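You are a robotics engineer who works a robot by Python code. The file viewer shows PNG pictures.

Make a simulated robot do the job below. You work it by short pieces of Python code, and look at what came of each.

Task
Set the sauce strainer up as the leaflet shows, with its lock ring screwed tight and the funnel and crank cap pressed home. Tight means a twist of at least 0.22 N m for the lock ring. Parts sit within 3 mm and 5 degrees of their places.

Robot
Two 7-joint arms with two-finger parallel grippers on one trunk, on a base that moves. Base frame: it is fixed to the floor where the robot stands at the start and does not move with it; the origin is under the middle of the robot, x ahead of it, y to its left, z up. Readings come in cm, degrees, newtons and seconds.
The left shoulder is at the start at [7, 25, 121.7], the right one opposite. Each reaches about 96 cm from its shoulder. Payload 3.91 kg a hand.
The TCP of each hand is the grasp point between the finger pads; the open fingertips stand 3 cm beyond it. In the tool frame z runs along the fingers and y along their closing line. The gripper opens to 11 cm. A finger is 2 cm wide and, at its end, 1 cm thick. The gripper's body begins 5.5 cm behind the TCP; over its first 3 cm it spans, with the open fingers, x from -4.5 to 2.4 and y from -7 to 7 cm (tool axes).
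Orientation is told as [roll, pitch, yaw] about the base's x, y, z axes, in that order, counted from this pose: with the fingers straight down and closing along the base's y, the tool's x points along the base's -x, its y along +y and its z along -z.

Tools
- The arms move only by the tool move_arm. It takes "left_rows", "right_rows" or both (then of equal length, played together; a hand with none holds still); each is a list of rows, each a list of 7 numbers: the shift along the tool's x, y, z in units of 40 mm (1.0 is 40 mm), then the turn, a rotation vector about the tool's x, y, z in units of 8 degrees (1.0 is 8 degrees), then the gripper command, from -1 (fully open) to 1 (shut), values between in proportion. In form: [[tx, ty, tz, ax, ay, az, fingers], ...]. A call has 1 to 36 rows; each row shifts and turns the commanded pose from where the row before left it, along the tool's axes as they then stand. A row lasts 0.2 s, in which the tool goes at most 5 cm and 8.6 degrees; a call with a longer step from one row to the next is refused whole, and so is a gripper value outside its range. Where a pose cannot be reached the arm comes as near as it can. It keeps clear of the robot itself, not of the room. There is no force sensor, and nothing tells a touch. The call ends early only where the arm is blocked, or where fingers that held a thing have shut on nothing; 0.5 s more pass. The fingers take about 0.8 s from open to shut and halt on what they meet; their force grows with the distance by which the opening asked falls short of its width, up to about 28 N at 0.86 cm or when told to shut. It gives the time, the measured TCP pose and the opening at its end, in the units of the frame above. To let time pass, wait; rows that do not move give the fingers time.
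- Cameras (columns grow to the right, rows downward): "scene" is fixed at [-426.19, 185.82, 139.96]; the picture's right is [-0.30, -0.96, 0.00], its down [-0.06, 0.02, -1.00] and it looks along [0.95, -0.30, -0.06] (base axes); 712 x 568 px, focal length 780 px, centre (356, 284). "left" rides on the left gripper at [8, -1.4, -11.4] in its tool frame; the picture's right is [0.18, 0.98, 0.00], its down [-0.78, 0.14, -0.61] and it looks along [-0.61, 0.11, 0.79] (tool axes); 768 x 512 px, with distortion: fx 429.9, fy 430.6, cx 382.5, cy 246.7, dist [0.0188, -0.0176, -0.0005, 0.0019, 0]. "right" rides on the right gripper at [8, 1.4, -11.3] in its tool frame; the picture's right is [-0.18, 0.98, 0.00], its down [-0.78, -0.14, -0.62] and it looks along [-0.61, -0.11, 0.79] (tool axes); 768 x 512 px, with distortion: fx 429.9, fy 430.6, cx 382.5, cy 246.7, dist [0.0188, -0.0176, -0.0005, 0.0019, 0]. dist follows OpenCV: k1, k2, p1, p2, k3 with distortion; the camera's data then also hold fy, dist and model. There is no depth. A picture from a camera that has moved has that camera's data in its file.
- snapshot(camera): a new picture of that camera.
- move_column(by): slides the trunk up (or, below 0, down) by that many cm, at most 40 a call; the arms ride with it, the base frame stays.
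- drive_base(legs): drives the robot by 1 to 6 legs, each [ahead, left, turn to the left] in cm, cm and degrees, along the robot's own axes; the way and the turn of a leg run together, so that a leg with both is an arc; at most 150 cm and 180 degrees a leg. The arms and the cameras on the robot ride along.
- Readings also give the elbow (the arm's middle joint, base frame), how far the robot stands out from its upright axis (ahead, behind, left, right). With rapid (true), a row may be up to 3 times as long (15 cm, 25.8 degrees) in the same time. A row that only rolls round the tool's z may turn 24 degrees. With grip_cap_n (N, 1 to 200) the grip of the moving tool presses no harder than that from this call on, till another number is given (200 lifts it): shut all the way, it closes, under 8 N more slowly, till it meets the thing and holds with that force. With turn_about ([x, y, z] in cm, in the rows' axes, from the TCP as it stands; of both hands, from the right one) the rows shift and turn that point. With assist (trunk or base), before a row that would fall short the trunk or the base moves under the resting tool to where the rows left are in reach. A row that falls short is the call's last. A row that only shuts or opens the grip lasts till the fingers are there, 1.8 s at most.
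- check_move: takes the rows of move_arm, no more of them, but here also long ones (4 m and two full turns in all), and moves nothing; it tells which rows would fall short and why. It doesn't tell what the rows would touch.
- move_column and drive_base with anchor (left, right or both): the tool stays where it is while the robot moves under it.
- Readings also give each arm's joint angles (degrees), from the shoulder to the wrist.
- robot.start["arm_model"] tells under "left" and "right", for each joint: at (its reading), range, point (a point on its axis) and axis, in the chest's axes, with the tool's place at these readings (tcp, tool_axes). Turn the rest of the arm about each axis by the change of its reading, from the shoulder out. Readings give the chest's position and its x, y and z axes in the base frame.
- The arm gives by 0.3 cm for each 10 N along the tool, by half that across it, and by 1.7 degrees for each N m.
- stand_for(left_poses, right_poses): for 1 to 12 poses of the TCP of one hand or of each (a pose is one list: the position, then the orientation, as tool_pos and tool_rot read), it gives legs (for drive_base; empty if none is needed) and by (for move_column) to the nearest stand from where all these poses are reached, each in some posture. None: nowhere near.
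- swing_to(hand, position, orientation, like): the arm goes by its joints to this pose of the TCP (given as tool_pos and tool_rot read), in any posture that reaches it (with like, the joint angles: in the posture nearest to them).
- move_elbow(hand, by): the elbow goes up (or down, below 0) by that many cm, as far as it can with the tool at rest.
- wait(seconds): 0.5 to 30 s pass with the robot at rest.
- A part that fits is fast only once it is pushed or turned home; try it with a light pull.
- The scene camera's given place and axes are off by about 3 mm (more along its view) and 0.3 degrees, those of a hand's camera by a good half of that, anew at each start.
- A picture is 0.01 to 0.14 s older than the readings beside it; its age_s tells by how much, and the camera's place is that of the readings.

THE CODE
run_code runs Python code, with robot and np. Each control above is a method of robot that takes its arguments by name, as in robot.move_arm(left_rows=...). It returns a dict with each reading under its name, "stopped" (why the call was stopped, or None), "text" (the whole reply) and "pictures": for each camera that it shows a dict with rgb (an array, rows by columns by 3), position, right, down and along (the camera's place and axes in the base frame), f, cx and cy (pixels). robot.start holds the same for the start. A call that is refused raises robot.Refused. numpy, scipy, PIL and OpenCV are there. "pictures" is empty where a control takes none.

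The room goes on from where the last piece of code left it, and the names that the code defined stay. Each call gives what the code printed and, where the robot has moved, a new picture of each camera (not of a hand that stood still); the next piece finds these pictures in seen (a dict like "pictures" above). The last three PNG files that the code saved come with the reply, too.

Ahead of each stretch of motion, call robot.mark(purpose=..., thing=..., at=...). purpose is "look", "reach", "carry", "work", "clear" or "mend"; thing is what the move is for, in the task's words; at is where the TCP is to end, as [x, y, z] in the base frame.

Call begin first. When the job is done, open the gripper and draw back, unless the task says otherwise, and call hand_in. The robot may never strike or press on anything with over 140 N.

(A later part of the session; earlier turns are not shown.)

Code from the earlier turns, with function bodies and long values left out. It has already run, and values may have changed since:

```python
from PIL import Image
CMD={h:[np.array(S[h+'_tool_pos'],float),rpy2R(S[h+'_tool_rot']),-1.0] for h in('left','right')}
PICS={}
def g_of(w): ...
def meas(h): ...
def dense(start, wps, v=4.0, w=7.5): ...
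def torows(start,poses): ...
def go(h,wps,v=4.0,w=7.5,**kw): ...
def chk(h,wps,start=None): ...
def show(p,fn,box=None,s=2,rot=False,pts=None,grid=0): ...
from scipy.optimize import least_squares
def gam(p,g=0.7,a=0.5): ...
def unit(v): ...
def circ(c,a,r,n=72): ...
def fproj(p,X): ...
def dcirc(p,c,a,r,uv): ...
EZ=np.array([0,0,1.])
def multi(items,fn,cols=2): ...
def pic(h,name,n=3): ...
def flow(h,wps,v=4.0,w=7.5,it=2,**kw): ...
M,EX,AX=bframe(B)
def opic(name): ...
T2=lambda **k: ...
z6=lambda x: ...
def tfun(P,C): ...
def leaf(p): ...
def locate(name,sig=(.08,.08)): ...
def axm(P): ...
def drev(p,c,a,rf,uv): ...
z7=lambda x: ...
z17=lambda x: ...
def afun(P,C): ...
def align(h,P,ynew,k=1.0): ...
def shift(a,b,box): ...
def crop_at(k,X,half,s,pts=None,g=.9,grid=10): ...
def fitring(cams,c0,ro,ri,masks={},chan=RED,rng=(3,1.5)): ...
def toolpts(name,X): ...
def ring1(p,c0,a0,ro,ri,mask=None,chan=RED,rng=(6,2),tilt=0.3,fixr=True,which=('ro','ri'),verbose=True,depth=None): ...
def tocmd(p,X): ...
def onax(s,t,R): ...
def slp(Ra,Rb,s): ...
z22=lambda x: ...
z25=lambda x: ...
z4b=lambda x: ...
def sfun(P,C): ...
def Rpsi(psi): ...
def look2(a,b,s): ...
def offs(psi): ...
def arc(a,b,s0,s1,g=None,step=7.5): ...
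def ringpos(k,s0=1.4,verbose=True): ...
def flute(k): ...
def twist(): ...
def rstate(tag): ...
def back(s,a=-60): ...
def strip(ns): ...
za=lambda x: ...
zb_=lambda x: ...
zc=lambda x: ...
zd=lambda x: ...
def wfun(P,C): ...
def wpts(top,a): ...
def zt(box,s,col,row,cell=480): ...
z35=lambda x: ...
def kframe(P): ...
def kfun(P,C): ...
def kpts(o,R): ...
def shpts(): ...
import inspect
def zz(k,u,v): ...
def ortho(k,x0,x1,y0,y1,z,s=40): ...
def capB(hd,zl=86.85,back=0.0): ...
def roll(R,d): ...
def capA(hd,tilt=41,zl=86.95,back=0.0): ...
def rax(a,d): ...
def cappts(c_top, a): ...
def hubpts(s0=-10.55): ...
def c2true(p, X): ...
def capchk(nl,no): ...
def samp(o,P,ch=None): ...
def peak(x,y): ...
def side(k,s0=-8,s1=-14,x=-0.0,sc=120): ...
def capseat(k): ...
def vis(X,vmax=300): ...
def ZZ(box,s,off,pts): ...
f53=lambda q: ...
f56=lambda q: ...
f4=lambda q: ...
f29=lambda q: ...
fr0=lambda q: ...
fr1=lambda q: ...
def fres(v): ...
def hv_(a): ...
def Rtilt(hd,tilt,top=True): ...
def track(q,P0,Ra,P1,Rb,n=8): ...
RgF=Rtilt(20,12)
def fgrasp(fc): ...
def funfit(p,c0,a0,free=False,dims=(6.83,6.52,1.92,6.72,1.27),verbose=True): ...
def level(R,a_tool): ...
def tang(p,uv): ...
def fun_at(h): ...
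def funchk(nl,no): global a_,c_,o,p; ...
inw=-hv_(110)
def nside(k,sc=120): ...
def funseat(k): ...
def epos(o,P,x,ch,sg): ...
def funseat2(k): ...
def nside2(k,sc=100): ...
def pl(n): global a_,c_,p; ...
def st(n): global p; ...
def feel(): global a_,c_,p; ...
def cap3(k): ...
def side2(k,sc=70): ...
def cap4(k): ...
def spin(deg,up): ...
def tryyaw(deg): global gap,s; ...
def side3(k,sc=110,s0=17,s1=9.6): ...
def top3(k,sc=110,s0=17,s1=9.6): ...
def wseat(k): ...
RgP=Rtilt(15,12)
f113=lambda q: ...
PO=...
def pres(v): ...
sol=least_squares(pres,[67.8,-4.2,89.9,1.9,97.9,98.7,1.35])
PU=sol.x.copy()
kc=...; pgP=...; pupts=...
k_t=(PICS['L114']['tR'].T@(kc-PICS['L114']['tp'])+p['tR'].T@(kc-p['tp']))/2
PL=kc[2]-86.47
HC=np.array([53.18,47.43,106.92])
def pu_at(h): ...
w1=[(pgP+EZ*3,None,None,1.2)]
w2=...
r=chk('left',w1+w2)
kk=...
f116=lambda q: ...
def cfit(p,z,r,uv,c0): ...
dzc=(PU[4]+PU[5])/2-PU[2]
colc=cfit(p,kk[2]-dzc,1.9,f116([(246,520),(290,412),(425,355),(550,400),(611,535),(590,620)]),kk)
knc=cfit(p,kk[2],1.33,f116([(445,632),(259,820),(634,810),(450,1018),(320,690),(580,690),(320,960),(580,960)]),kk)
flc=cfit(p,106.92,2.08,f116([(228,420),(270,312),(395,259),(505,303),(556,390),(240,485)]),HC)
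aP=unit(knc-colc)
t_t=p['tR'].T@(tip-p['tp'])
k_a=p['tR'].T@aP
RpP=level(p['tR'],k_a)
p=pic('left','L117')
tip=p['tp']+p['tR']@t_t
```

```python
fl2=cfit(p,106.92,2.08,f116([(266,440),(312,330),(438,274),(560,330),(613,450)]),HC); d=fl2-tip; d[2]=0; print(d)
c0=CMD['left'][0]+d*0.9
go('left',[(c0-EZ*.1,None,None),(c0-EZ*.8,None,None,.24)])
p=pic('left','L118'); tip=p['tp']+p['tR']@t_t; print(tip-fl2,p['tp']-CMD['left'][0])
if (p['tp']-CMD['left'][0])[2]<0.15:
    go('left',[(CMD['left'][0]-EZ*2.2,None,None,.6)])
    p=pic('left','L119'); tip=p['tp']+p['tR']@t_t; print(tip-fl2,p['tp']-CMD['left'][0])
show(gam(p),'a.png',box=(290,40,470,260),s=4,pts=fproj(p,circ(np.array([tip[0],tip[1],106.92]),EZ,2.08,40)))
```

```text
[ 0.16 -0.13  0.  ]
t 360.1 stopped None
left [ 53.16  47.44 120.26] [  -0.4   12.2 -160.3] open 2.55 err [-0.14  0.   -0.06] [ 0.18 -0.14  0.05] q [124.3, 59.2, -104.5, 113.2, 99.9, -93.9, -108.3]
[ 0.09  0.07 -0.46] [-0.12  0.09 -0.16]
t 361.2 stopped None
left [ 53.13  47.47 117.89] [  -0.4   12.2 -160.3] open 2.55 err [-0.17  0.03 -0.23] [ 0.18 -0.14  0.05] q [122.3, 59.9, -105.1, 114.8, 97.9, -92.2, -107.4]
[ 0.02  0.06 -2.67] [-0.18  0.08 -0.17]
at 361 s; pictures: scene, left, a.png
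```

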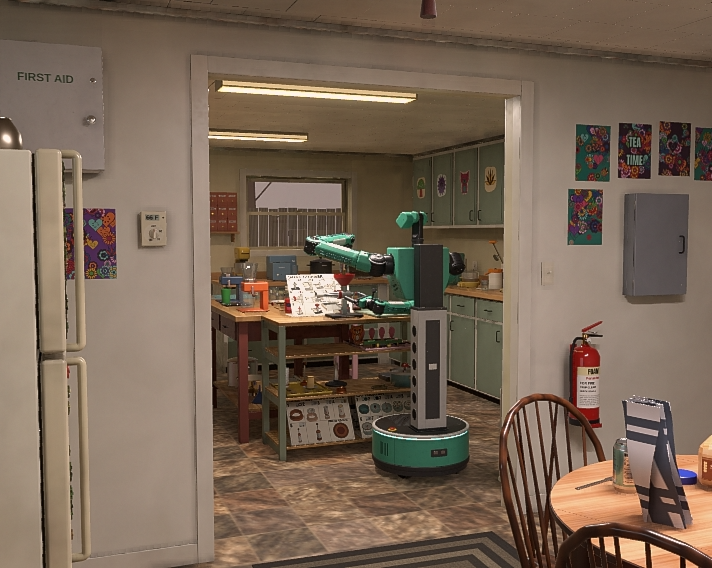

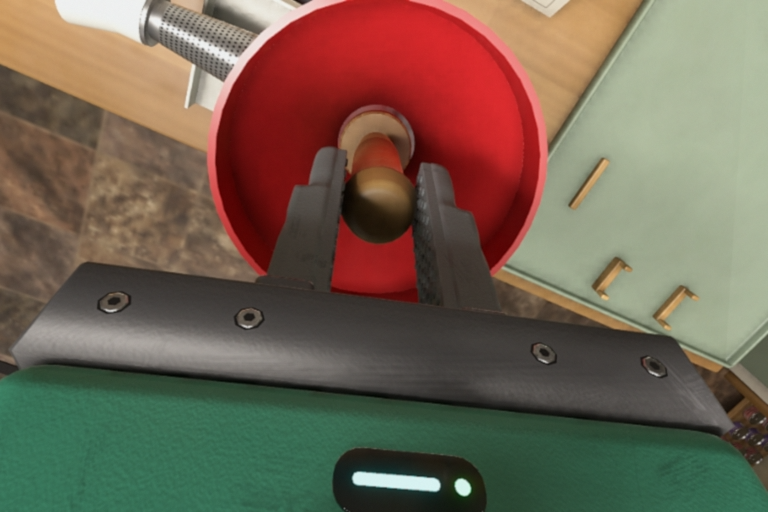

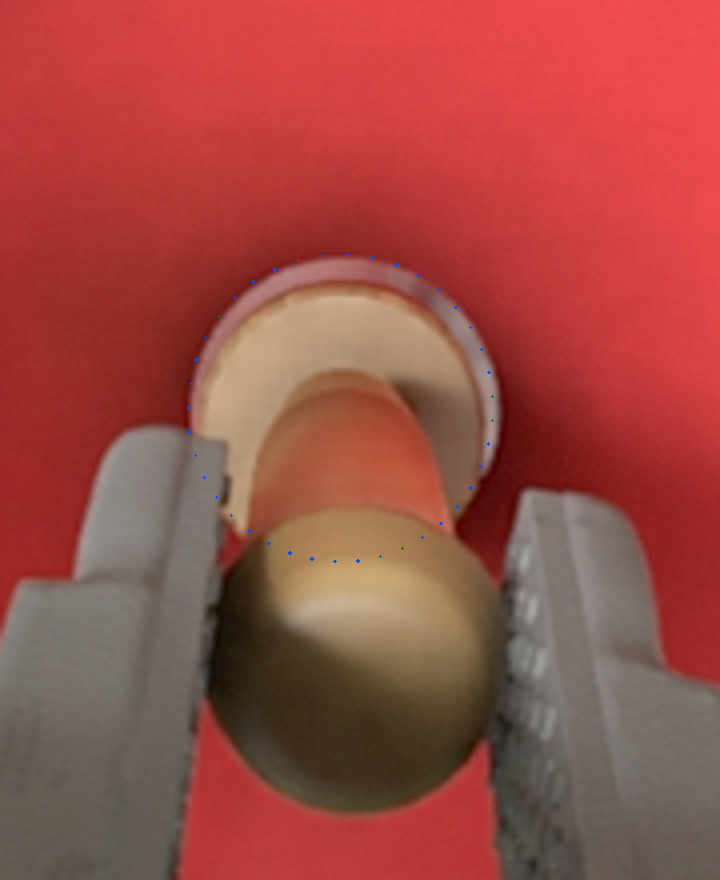

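```python
go('left',[(CMD['left'][0]-EZ*0.62+inw*.04,None,None,.21)])
p=pic('left','L120'); tip=p['tp']+p['tR']@t_t; print(tip-fl2,p['tp']-CMD['left'][0])
multi([(gam(PICS[k]),(320,90,440,250),5,None,0) for k in('L119','L120')],'a.png',2)
```

```text
t 361.9 stopped None
left [ 53.17  47.52 117.58] [  -0.5   12.3 -160.3] open 2.55 err [-0.14  0.12  0.08] [ 0.3  -0.2   0.07] q [121.8, 60.0, -105.2, 114.9, 97.4, -91.8, -107.3]
[ 0.1   0.1  -3.03] [-0.12  0.14  0.09]
at 362 s; pictures: scene, left, a.png
```

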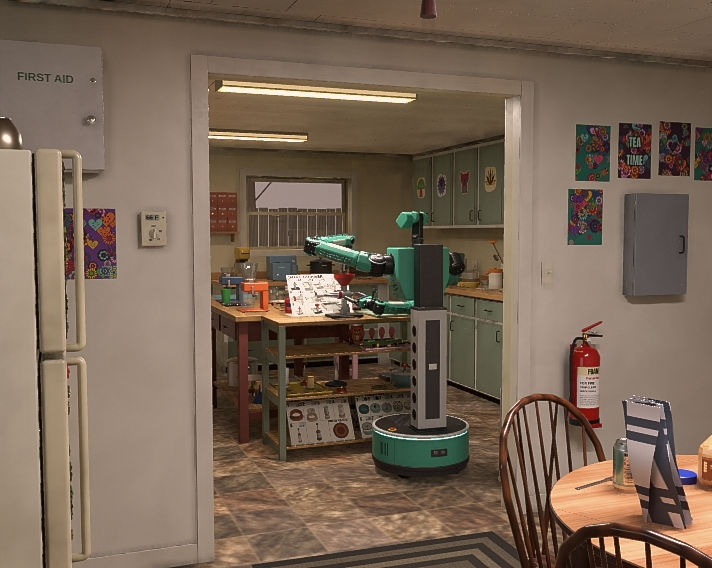

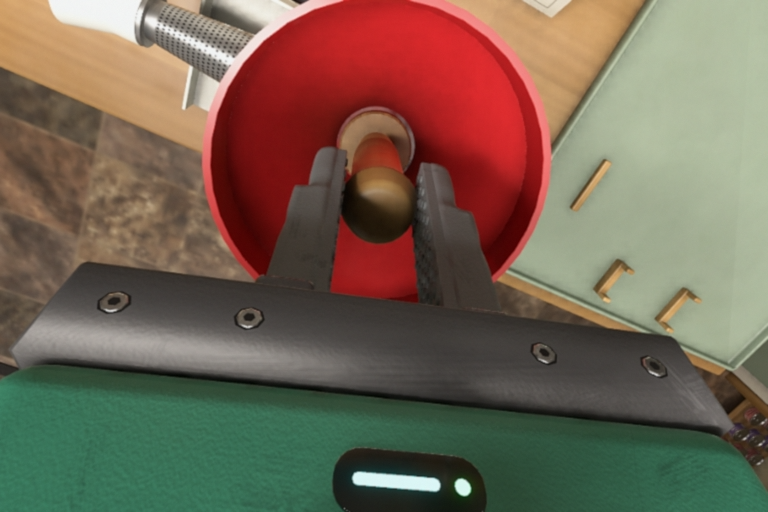

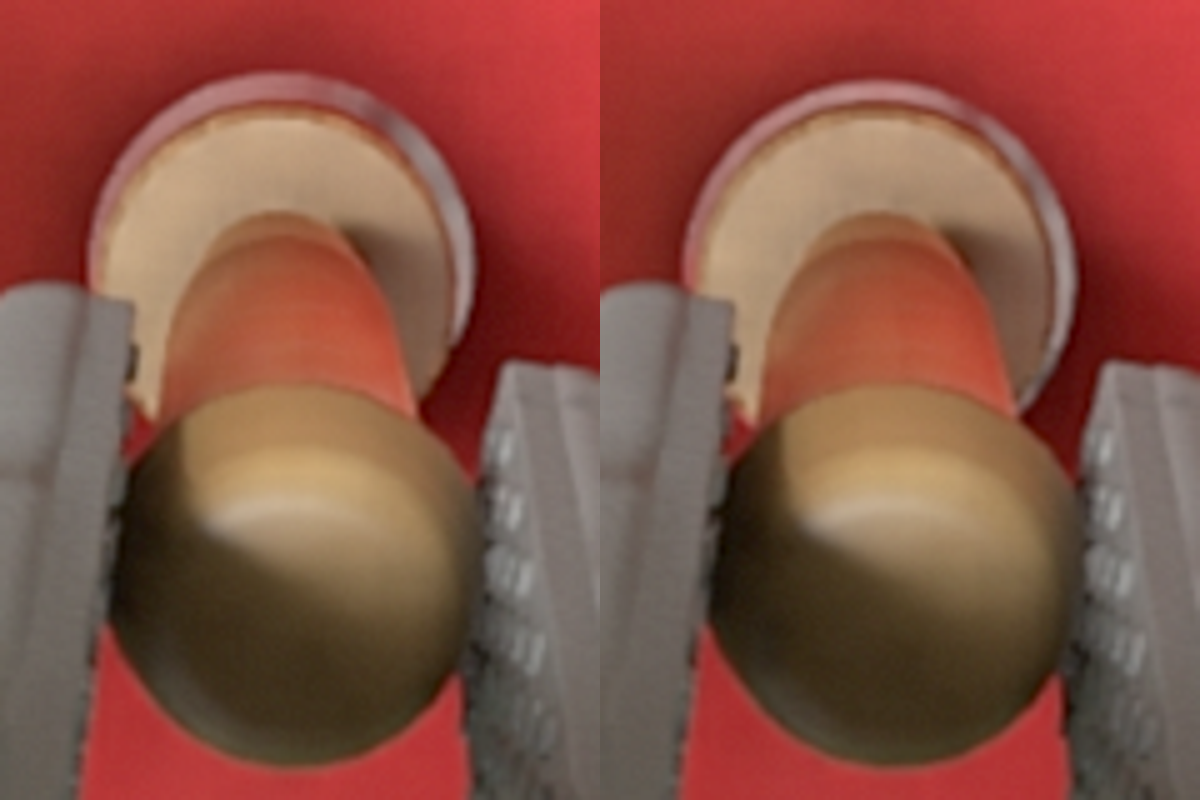

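```python
c0=CMD['left'][0].copy()
robot.mark(purpose='clear',thing='pusher',at=[42.0,52.0,132.0])
go('left',[(c0+EZ*0.15,None,g_of(6.0))])
p=pic('left','L121')
go('left',[(c0+EZ*3.5,None,g_of(8.0),1.8),(c0+EZ*11+np.array([0,1,0]),None,-1.0,3.0)])
p=pic('left','L122'); opic('O85')
print(funseat2('O85')); print(wseat('O85')); print(cap3('O85')); print(cap4('O85'))
try: print(ringpos('O85'),ringpos('O33'))
except Exception as e: print(e)
multi([(gam(PICS[k]),(320,90,440,250),5,None,0) for k in('L120','L121')],'a.png',2)
multi([(gam(PICS['O33']),(280,0,768,320),2.0,None,0),(gam(PICS['O85']),(280,0,768,320),2.0,None,0)],'b.png',1)
```

```text
t 362.7 stopped None
left [ 53.16  47.22 117.61] [  -0.5   12.2 -160.3] open 5.93 err [-0.15 -0.18 -0.04] [ 0.27 -0.11  0.07] q [121.9, 59.9, -105.1, 114.9, 97.5, -92.0, -107.2]
t 364.1 stopped None
left [ 53.    48.27 128.44] [  -0.6   12.1 -160.5] open 10.98 err [-0.31 -0.13 -0.06] [ 0.33  0.02 -0.11] q [129.6, 56.8, -100.3, 106.0, 105.3, -102.2, -112.1]
O85 neck 0.031 ref -4.182 | lat 0.023  height 4.841  L-R -0.066  R2 4.911
O85 base 12.478 ring 2.275 diff 10.203 top 2.013
O85 col -5.173 | arm -4.681 hub -5.331 groove -6.866  groove-hub -1.535
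O85 bearing -1.325 hub 1.110 capbottom 0.173 caphighlight 1.984 | cap-hub -0.937 0.875
O85 outer 0.974 inner -0.937 mid 0.018 z 0.001 pit 0.11 21 21 6
O33 outer 0.944 inner -0.965 mid -0.010 z 0.012 pit 0.04 16 19 6
{'s': np.float64(0.9735417165500715), 'z': np.float64(0.0012412739836480747), 'h': np.float64(1.9105981276249158), 'pit': np.float64(0.11356441668435006)} {'s': np.float64(0.9440704934994907), 'z': np.float64(0.011790374762623039), 'h': np.float64(1.9088034985043993), 'pit': np.float64(0.03830094548627243)}
at 364 s; pictures: scene, left, a.png, b.png
```

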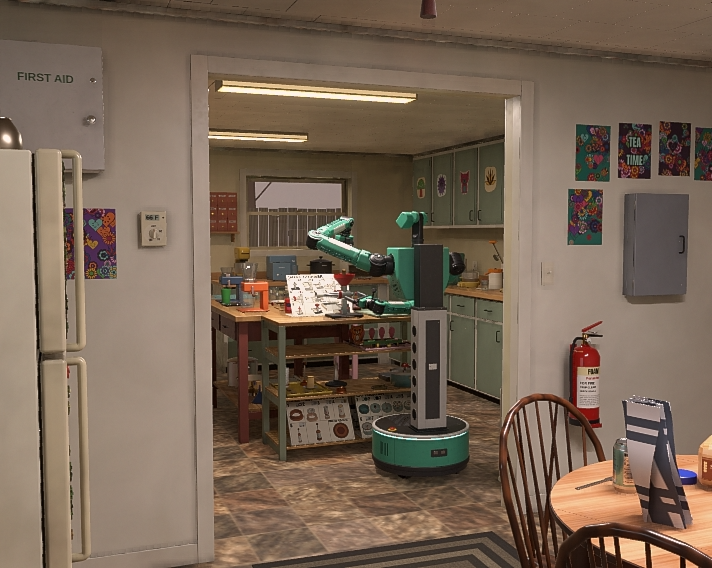

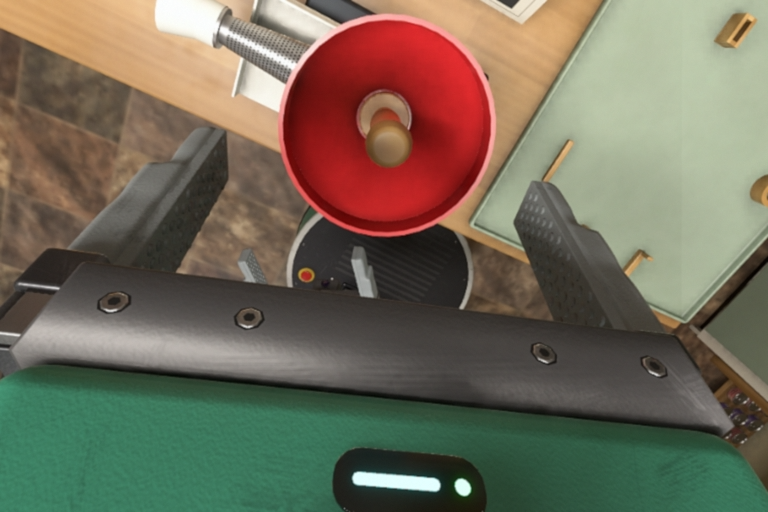

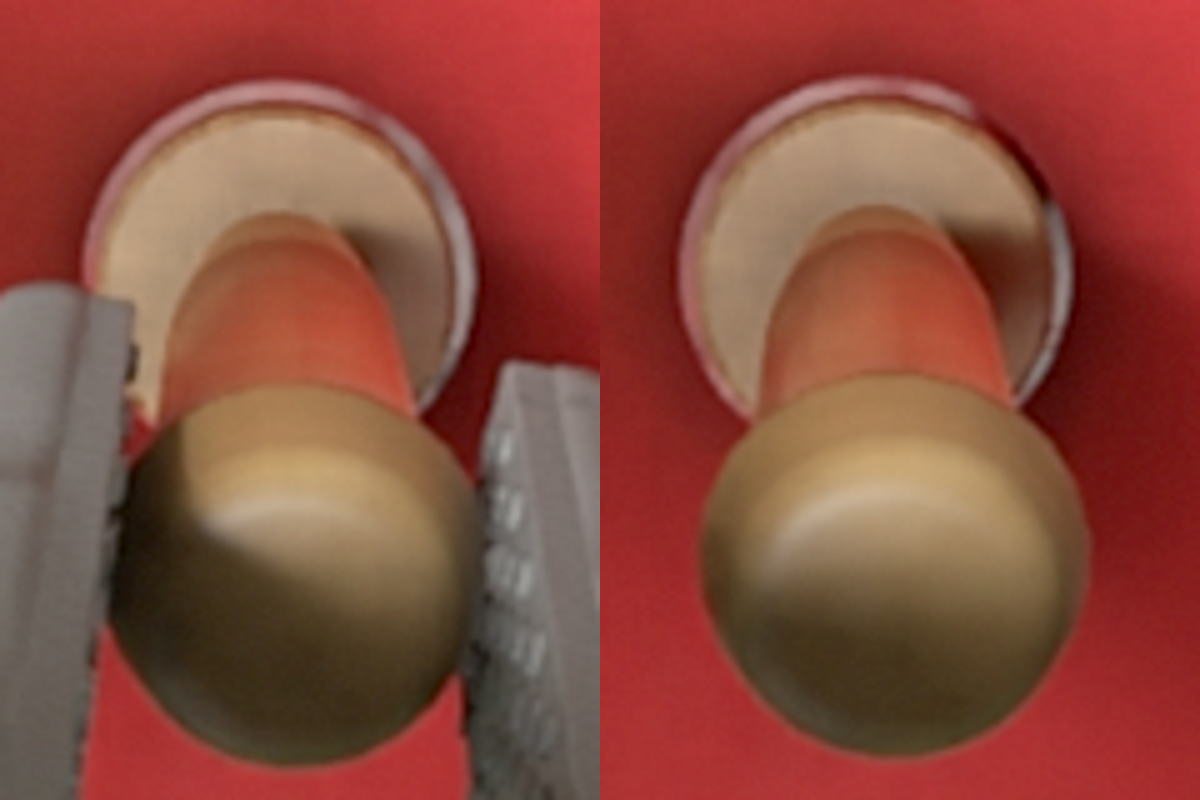

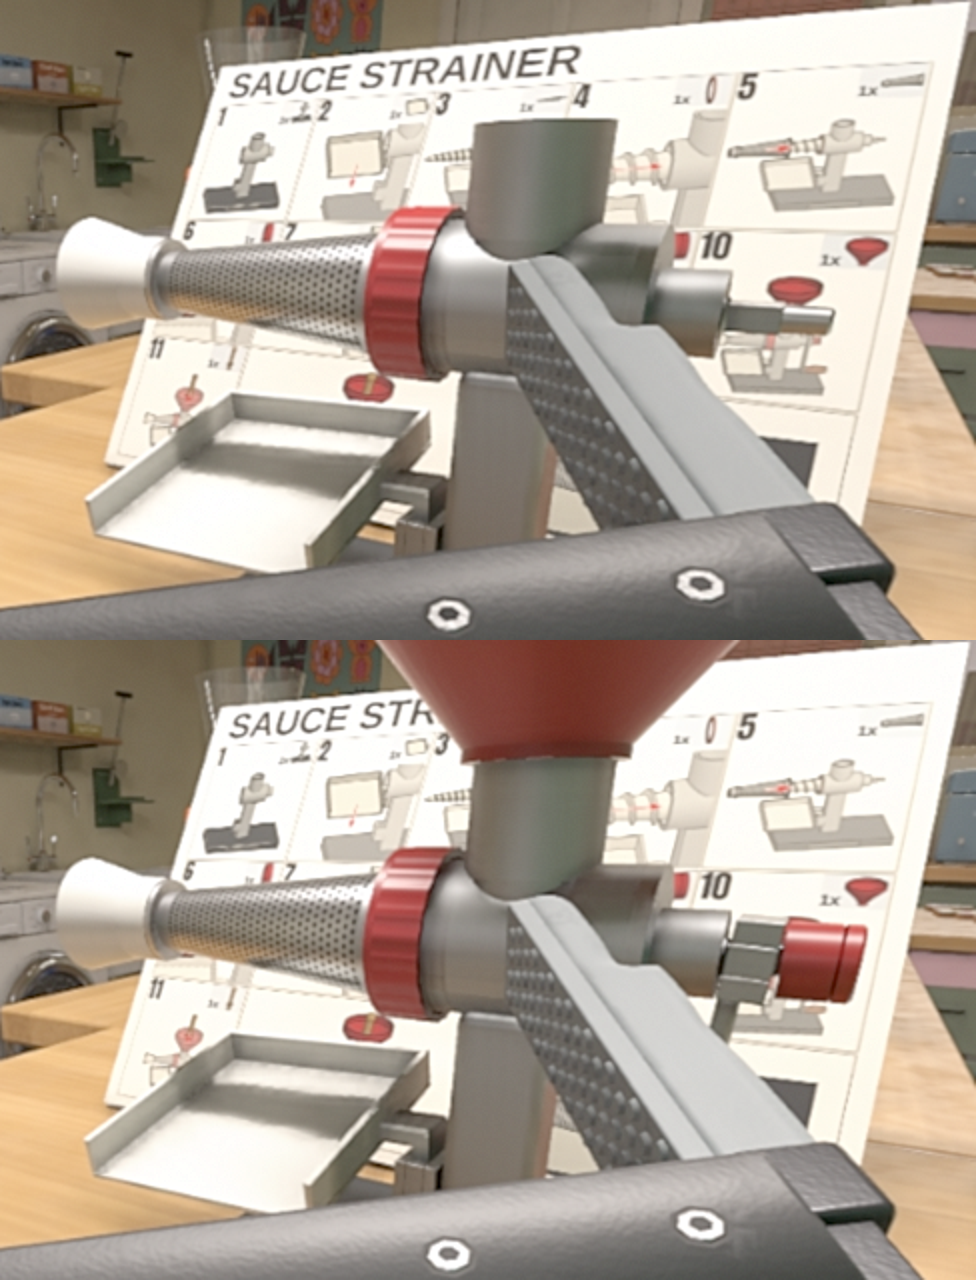

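```python
def ringstrip(k):
    th=np.radians(np.linspace(70,-55,500)); s=np.linspace(.9,-.9,90)+ (0 if k[0]!='O' else 0)
    P=M+s[None,:,None]*AX+2.95*(-EX*np.cos(th)[:,None]+EZ*np.sin(th)[:,None])[:,None,:]
    return np.clip(np.stack([samp(PICS[k],P,c) for c in np.eye(3)],2)*1.3,0,255).astype(np.uint8)
Image.fromarray(np.hstack([ringstrip(k) for k in ('O28','O29','O33','O39','O46','O80','O83','O85')])).resize((1440,1000),Image.BICUBIC).save('a.png')
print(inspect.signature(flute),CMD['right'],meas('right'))
```

```text
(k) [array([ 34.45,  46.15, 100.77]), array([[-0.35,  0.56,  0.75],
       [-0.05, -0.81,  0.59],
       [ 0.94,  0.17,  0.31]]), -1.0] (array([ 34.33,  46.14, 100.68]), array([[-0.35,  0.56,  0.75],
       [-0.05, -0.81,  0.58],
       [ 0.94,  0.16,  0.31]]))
at 364 s; pictures: a.png
```

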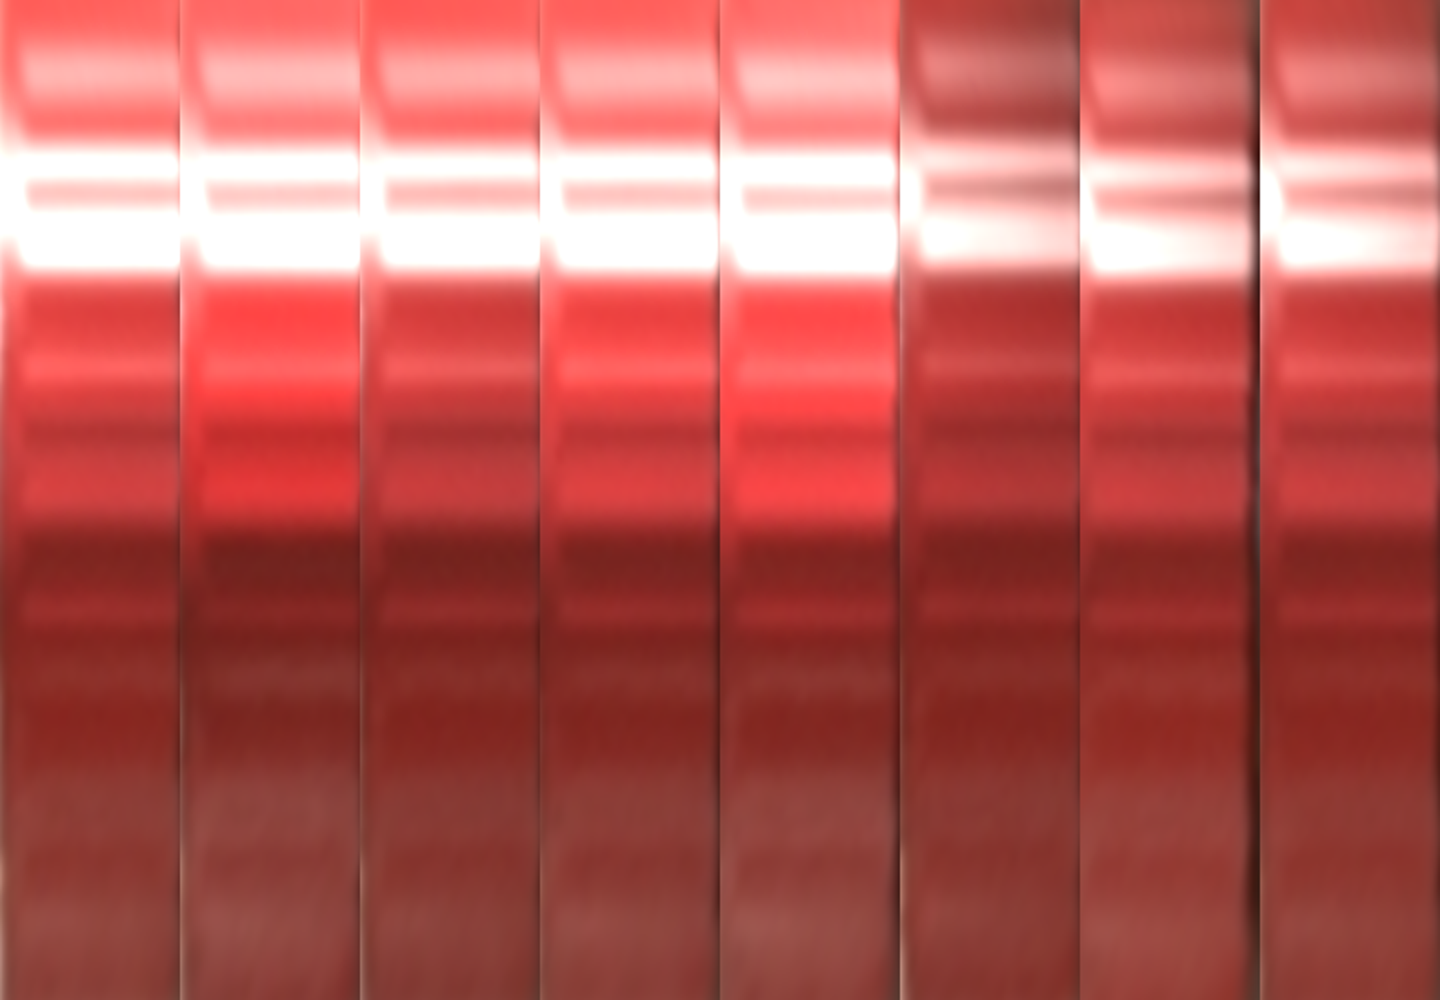

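```python
wl=[(np.array([42.,52.,132.]),None,None,3.0)]
pl_=dense(CMD['left'],wl); n=len(pl_)
dr=np.array([-4.,-2.,2.5]); wr=[(CMD['right'][0]+dr*(i+1)/n,None,None) for i in range(n)]
pr_=dense(CMD['right'],wr)
a=chk('left',wl); b=chk('right',wr); print(a['text'],b['text'],n,len(pr_))
if 'every row is in reach' in a and 'every row is in reach' in b:
    robot.mark(purpose='clear',thing='sauce strainer',at=[42.0,52.0,132.0])
    r=robot.move_arm(left_rows=torows(CMD['left'],pl_),right_rows=torows(CMD['right'],pr_))
    print(r['text'])
```

```text
every row is in reach
every row is in reach
every row is in reach every row is in reach 5 5
time: 365.6
left_tool_pos: [41.61, 51.91, 131.86]
left_tool_rot: [-0.5, 12.3, -160.4]
left_opening: 10.98
left_joint angles: [139.3, 68.0, -96.8, 117.6, 113.3, -111.8, -108.9]
left_elbow: [18.22, 76.76, 134.1]
right_tool_pos: [30.49, 43.95, 103.11]
right_tool_rot: [152.1, 69.6, 8.4]
right_opening: 11.01
right_joint angles: [43.9, -11.4, -105.5, 106.6, -61.4, -80.6, -106.2]
right_elbow: [33.47, 0.5, 93.21]
left joints allow a turn about the tool's z of: [60.0, -280.0]
right joints allow a turn about the tool's z of: [130.0, -80.0]
trunk travel left (down, up): [-65.0, 29.0]
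robot x, y, heading: [-0.09, 15.86, -0.0]
stands out: [48.8, 29.0, 69.2, 31.7]
chest position: [0.28, 15.91, 121.35]
chest axes: [[1.0, -0.0003, -0.0023], [0.0003, 1.0, -0.0023], [0.0023, 0.0023, 1.0]]
at 366 s; pictures: scene, right, left
```

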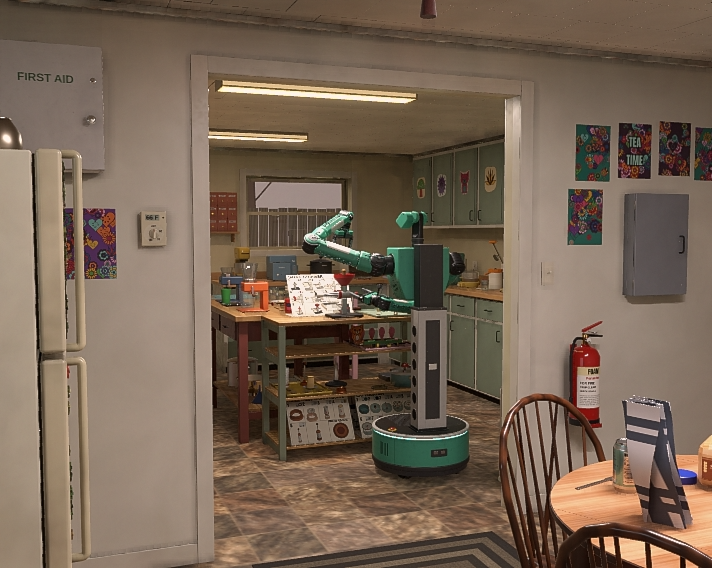

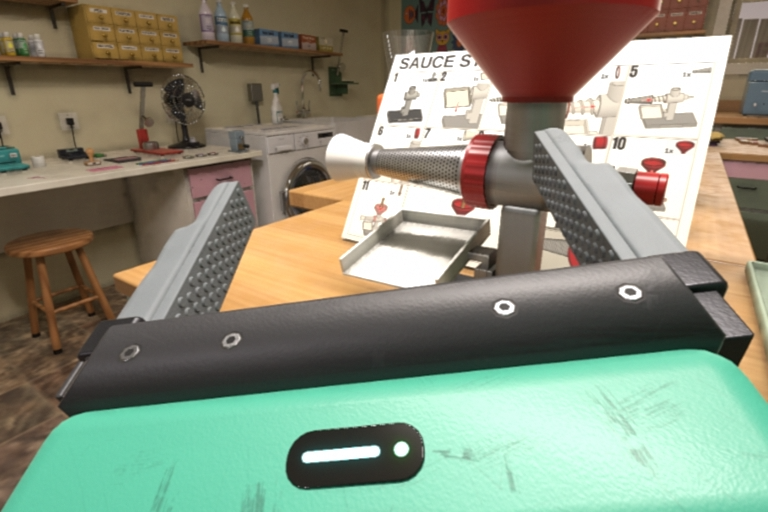

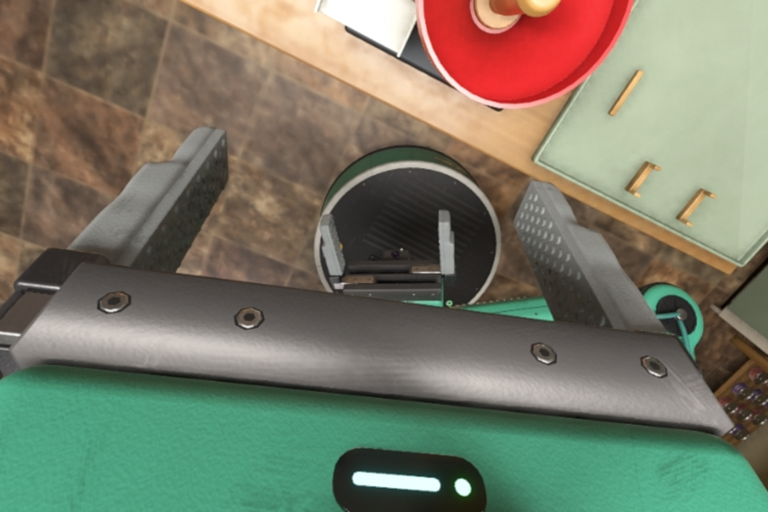

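Request:
hand_in()

```text
Handed in.
```

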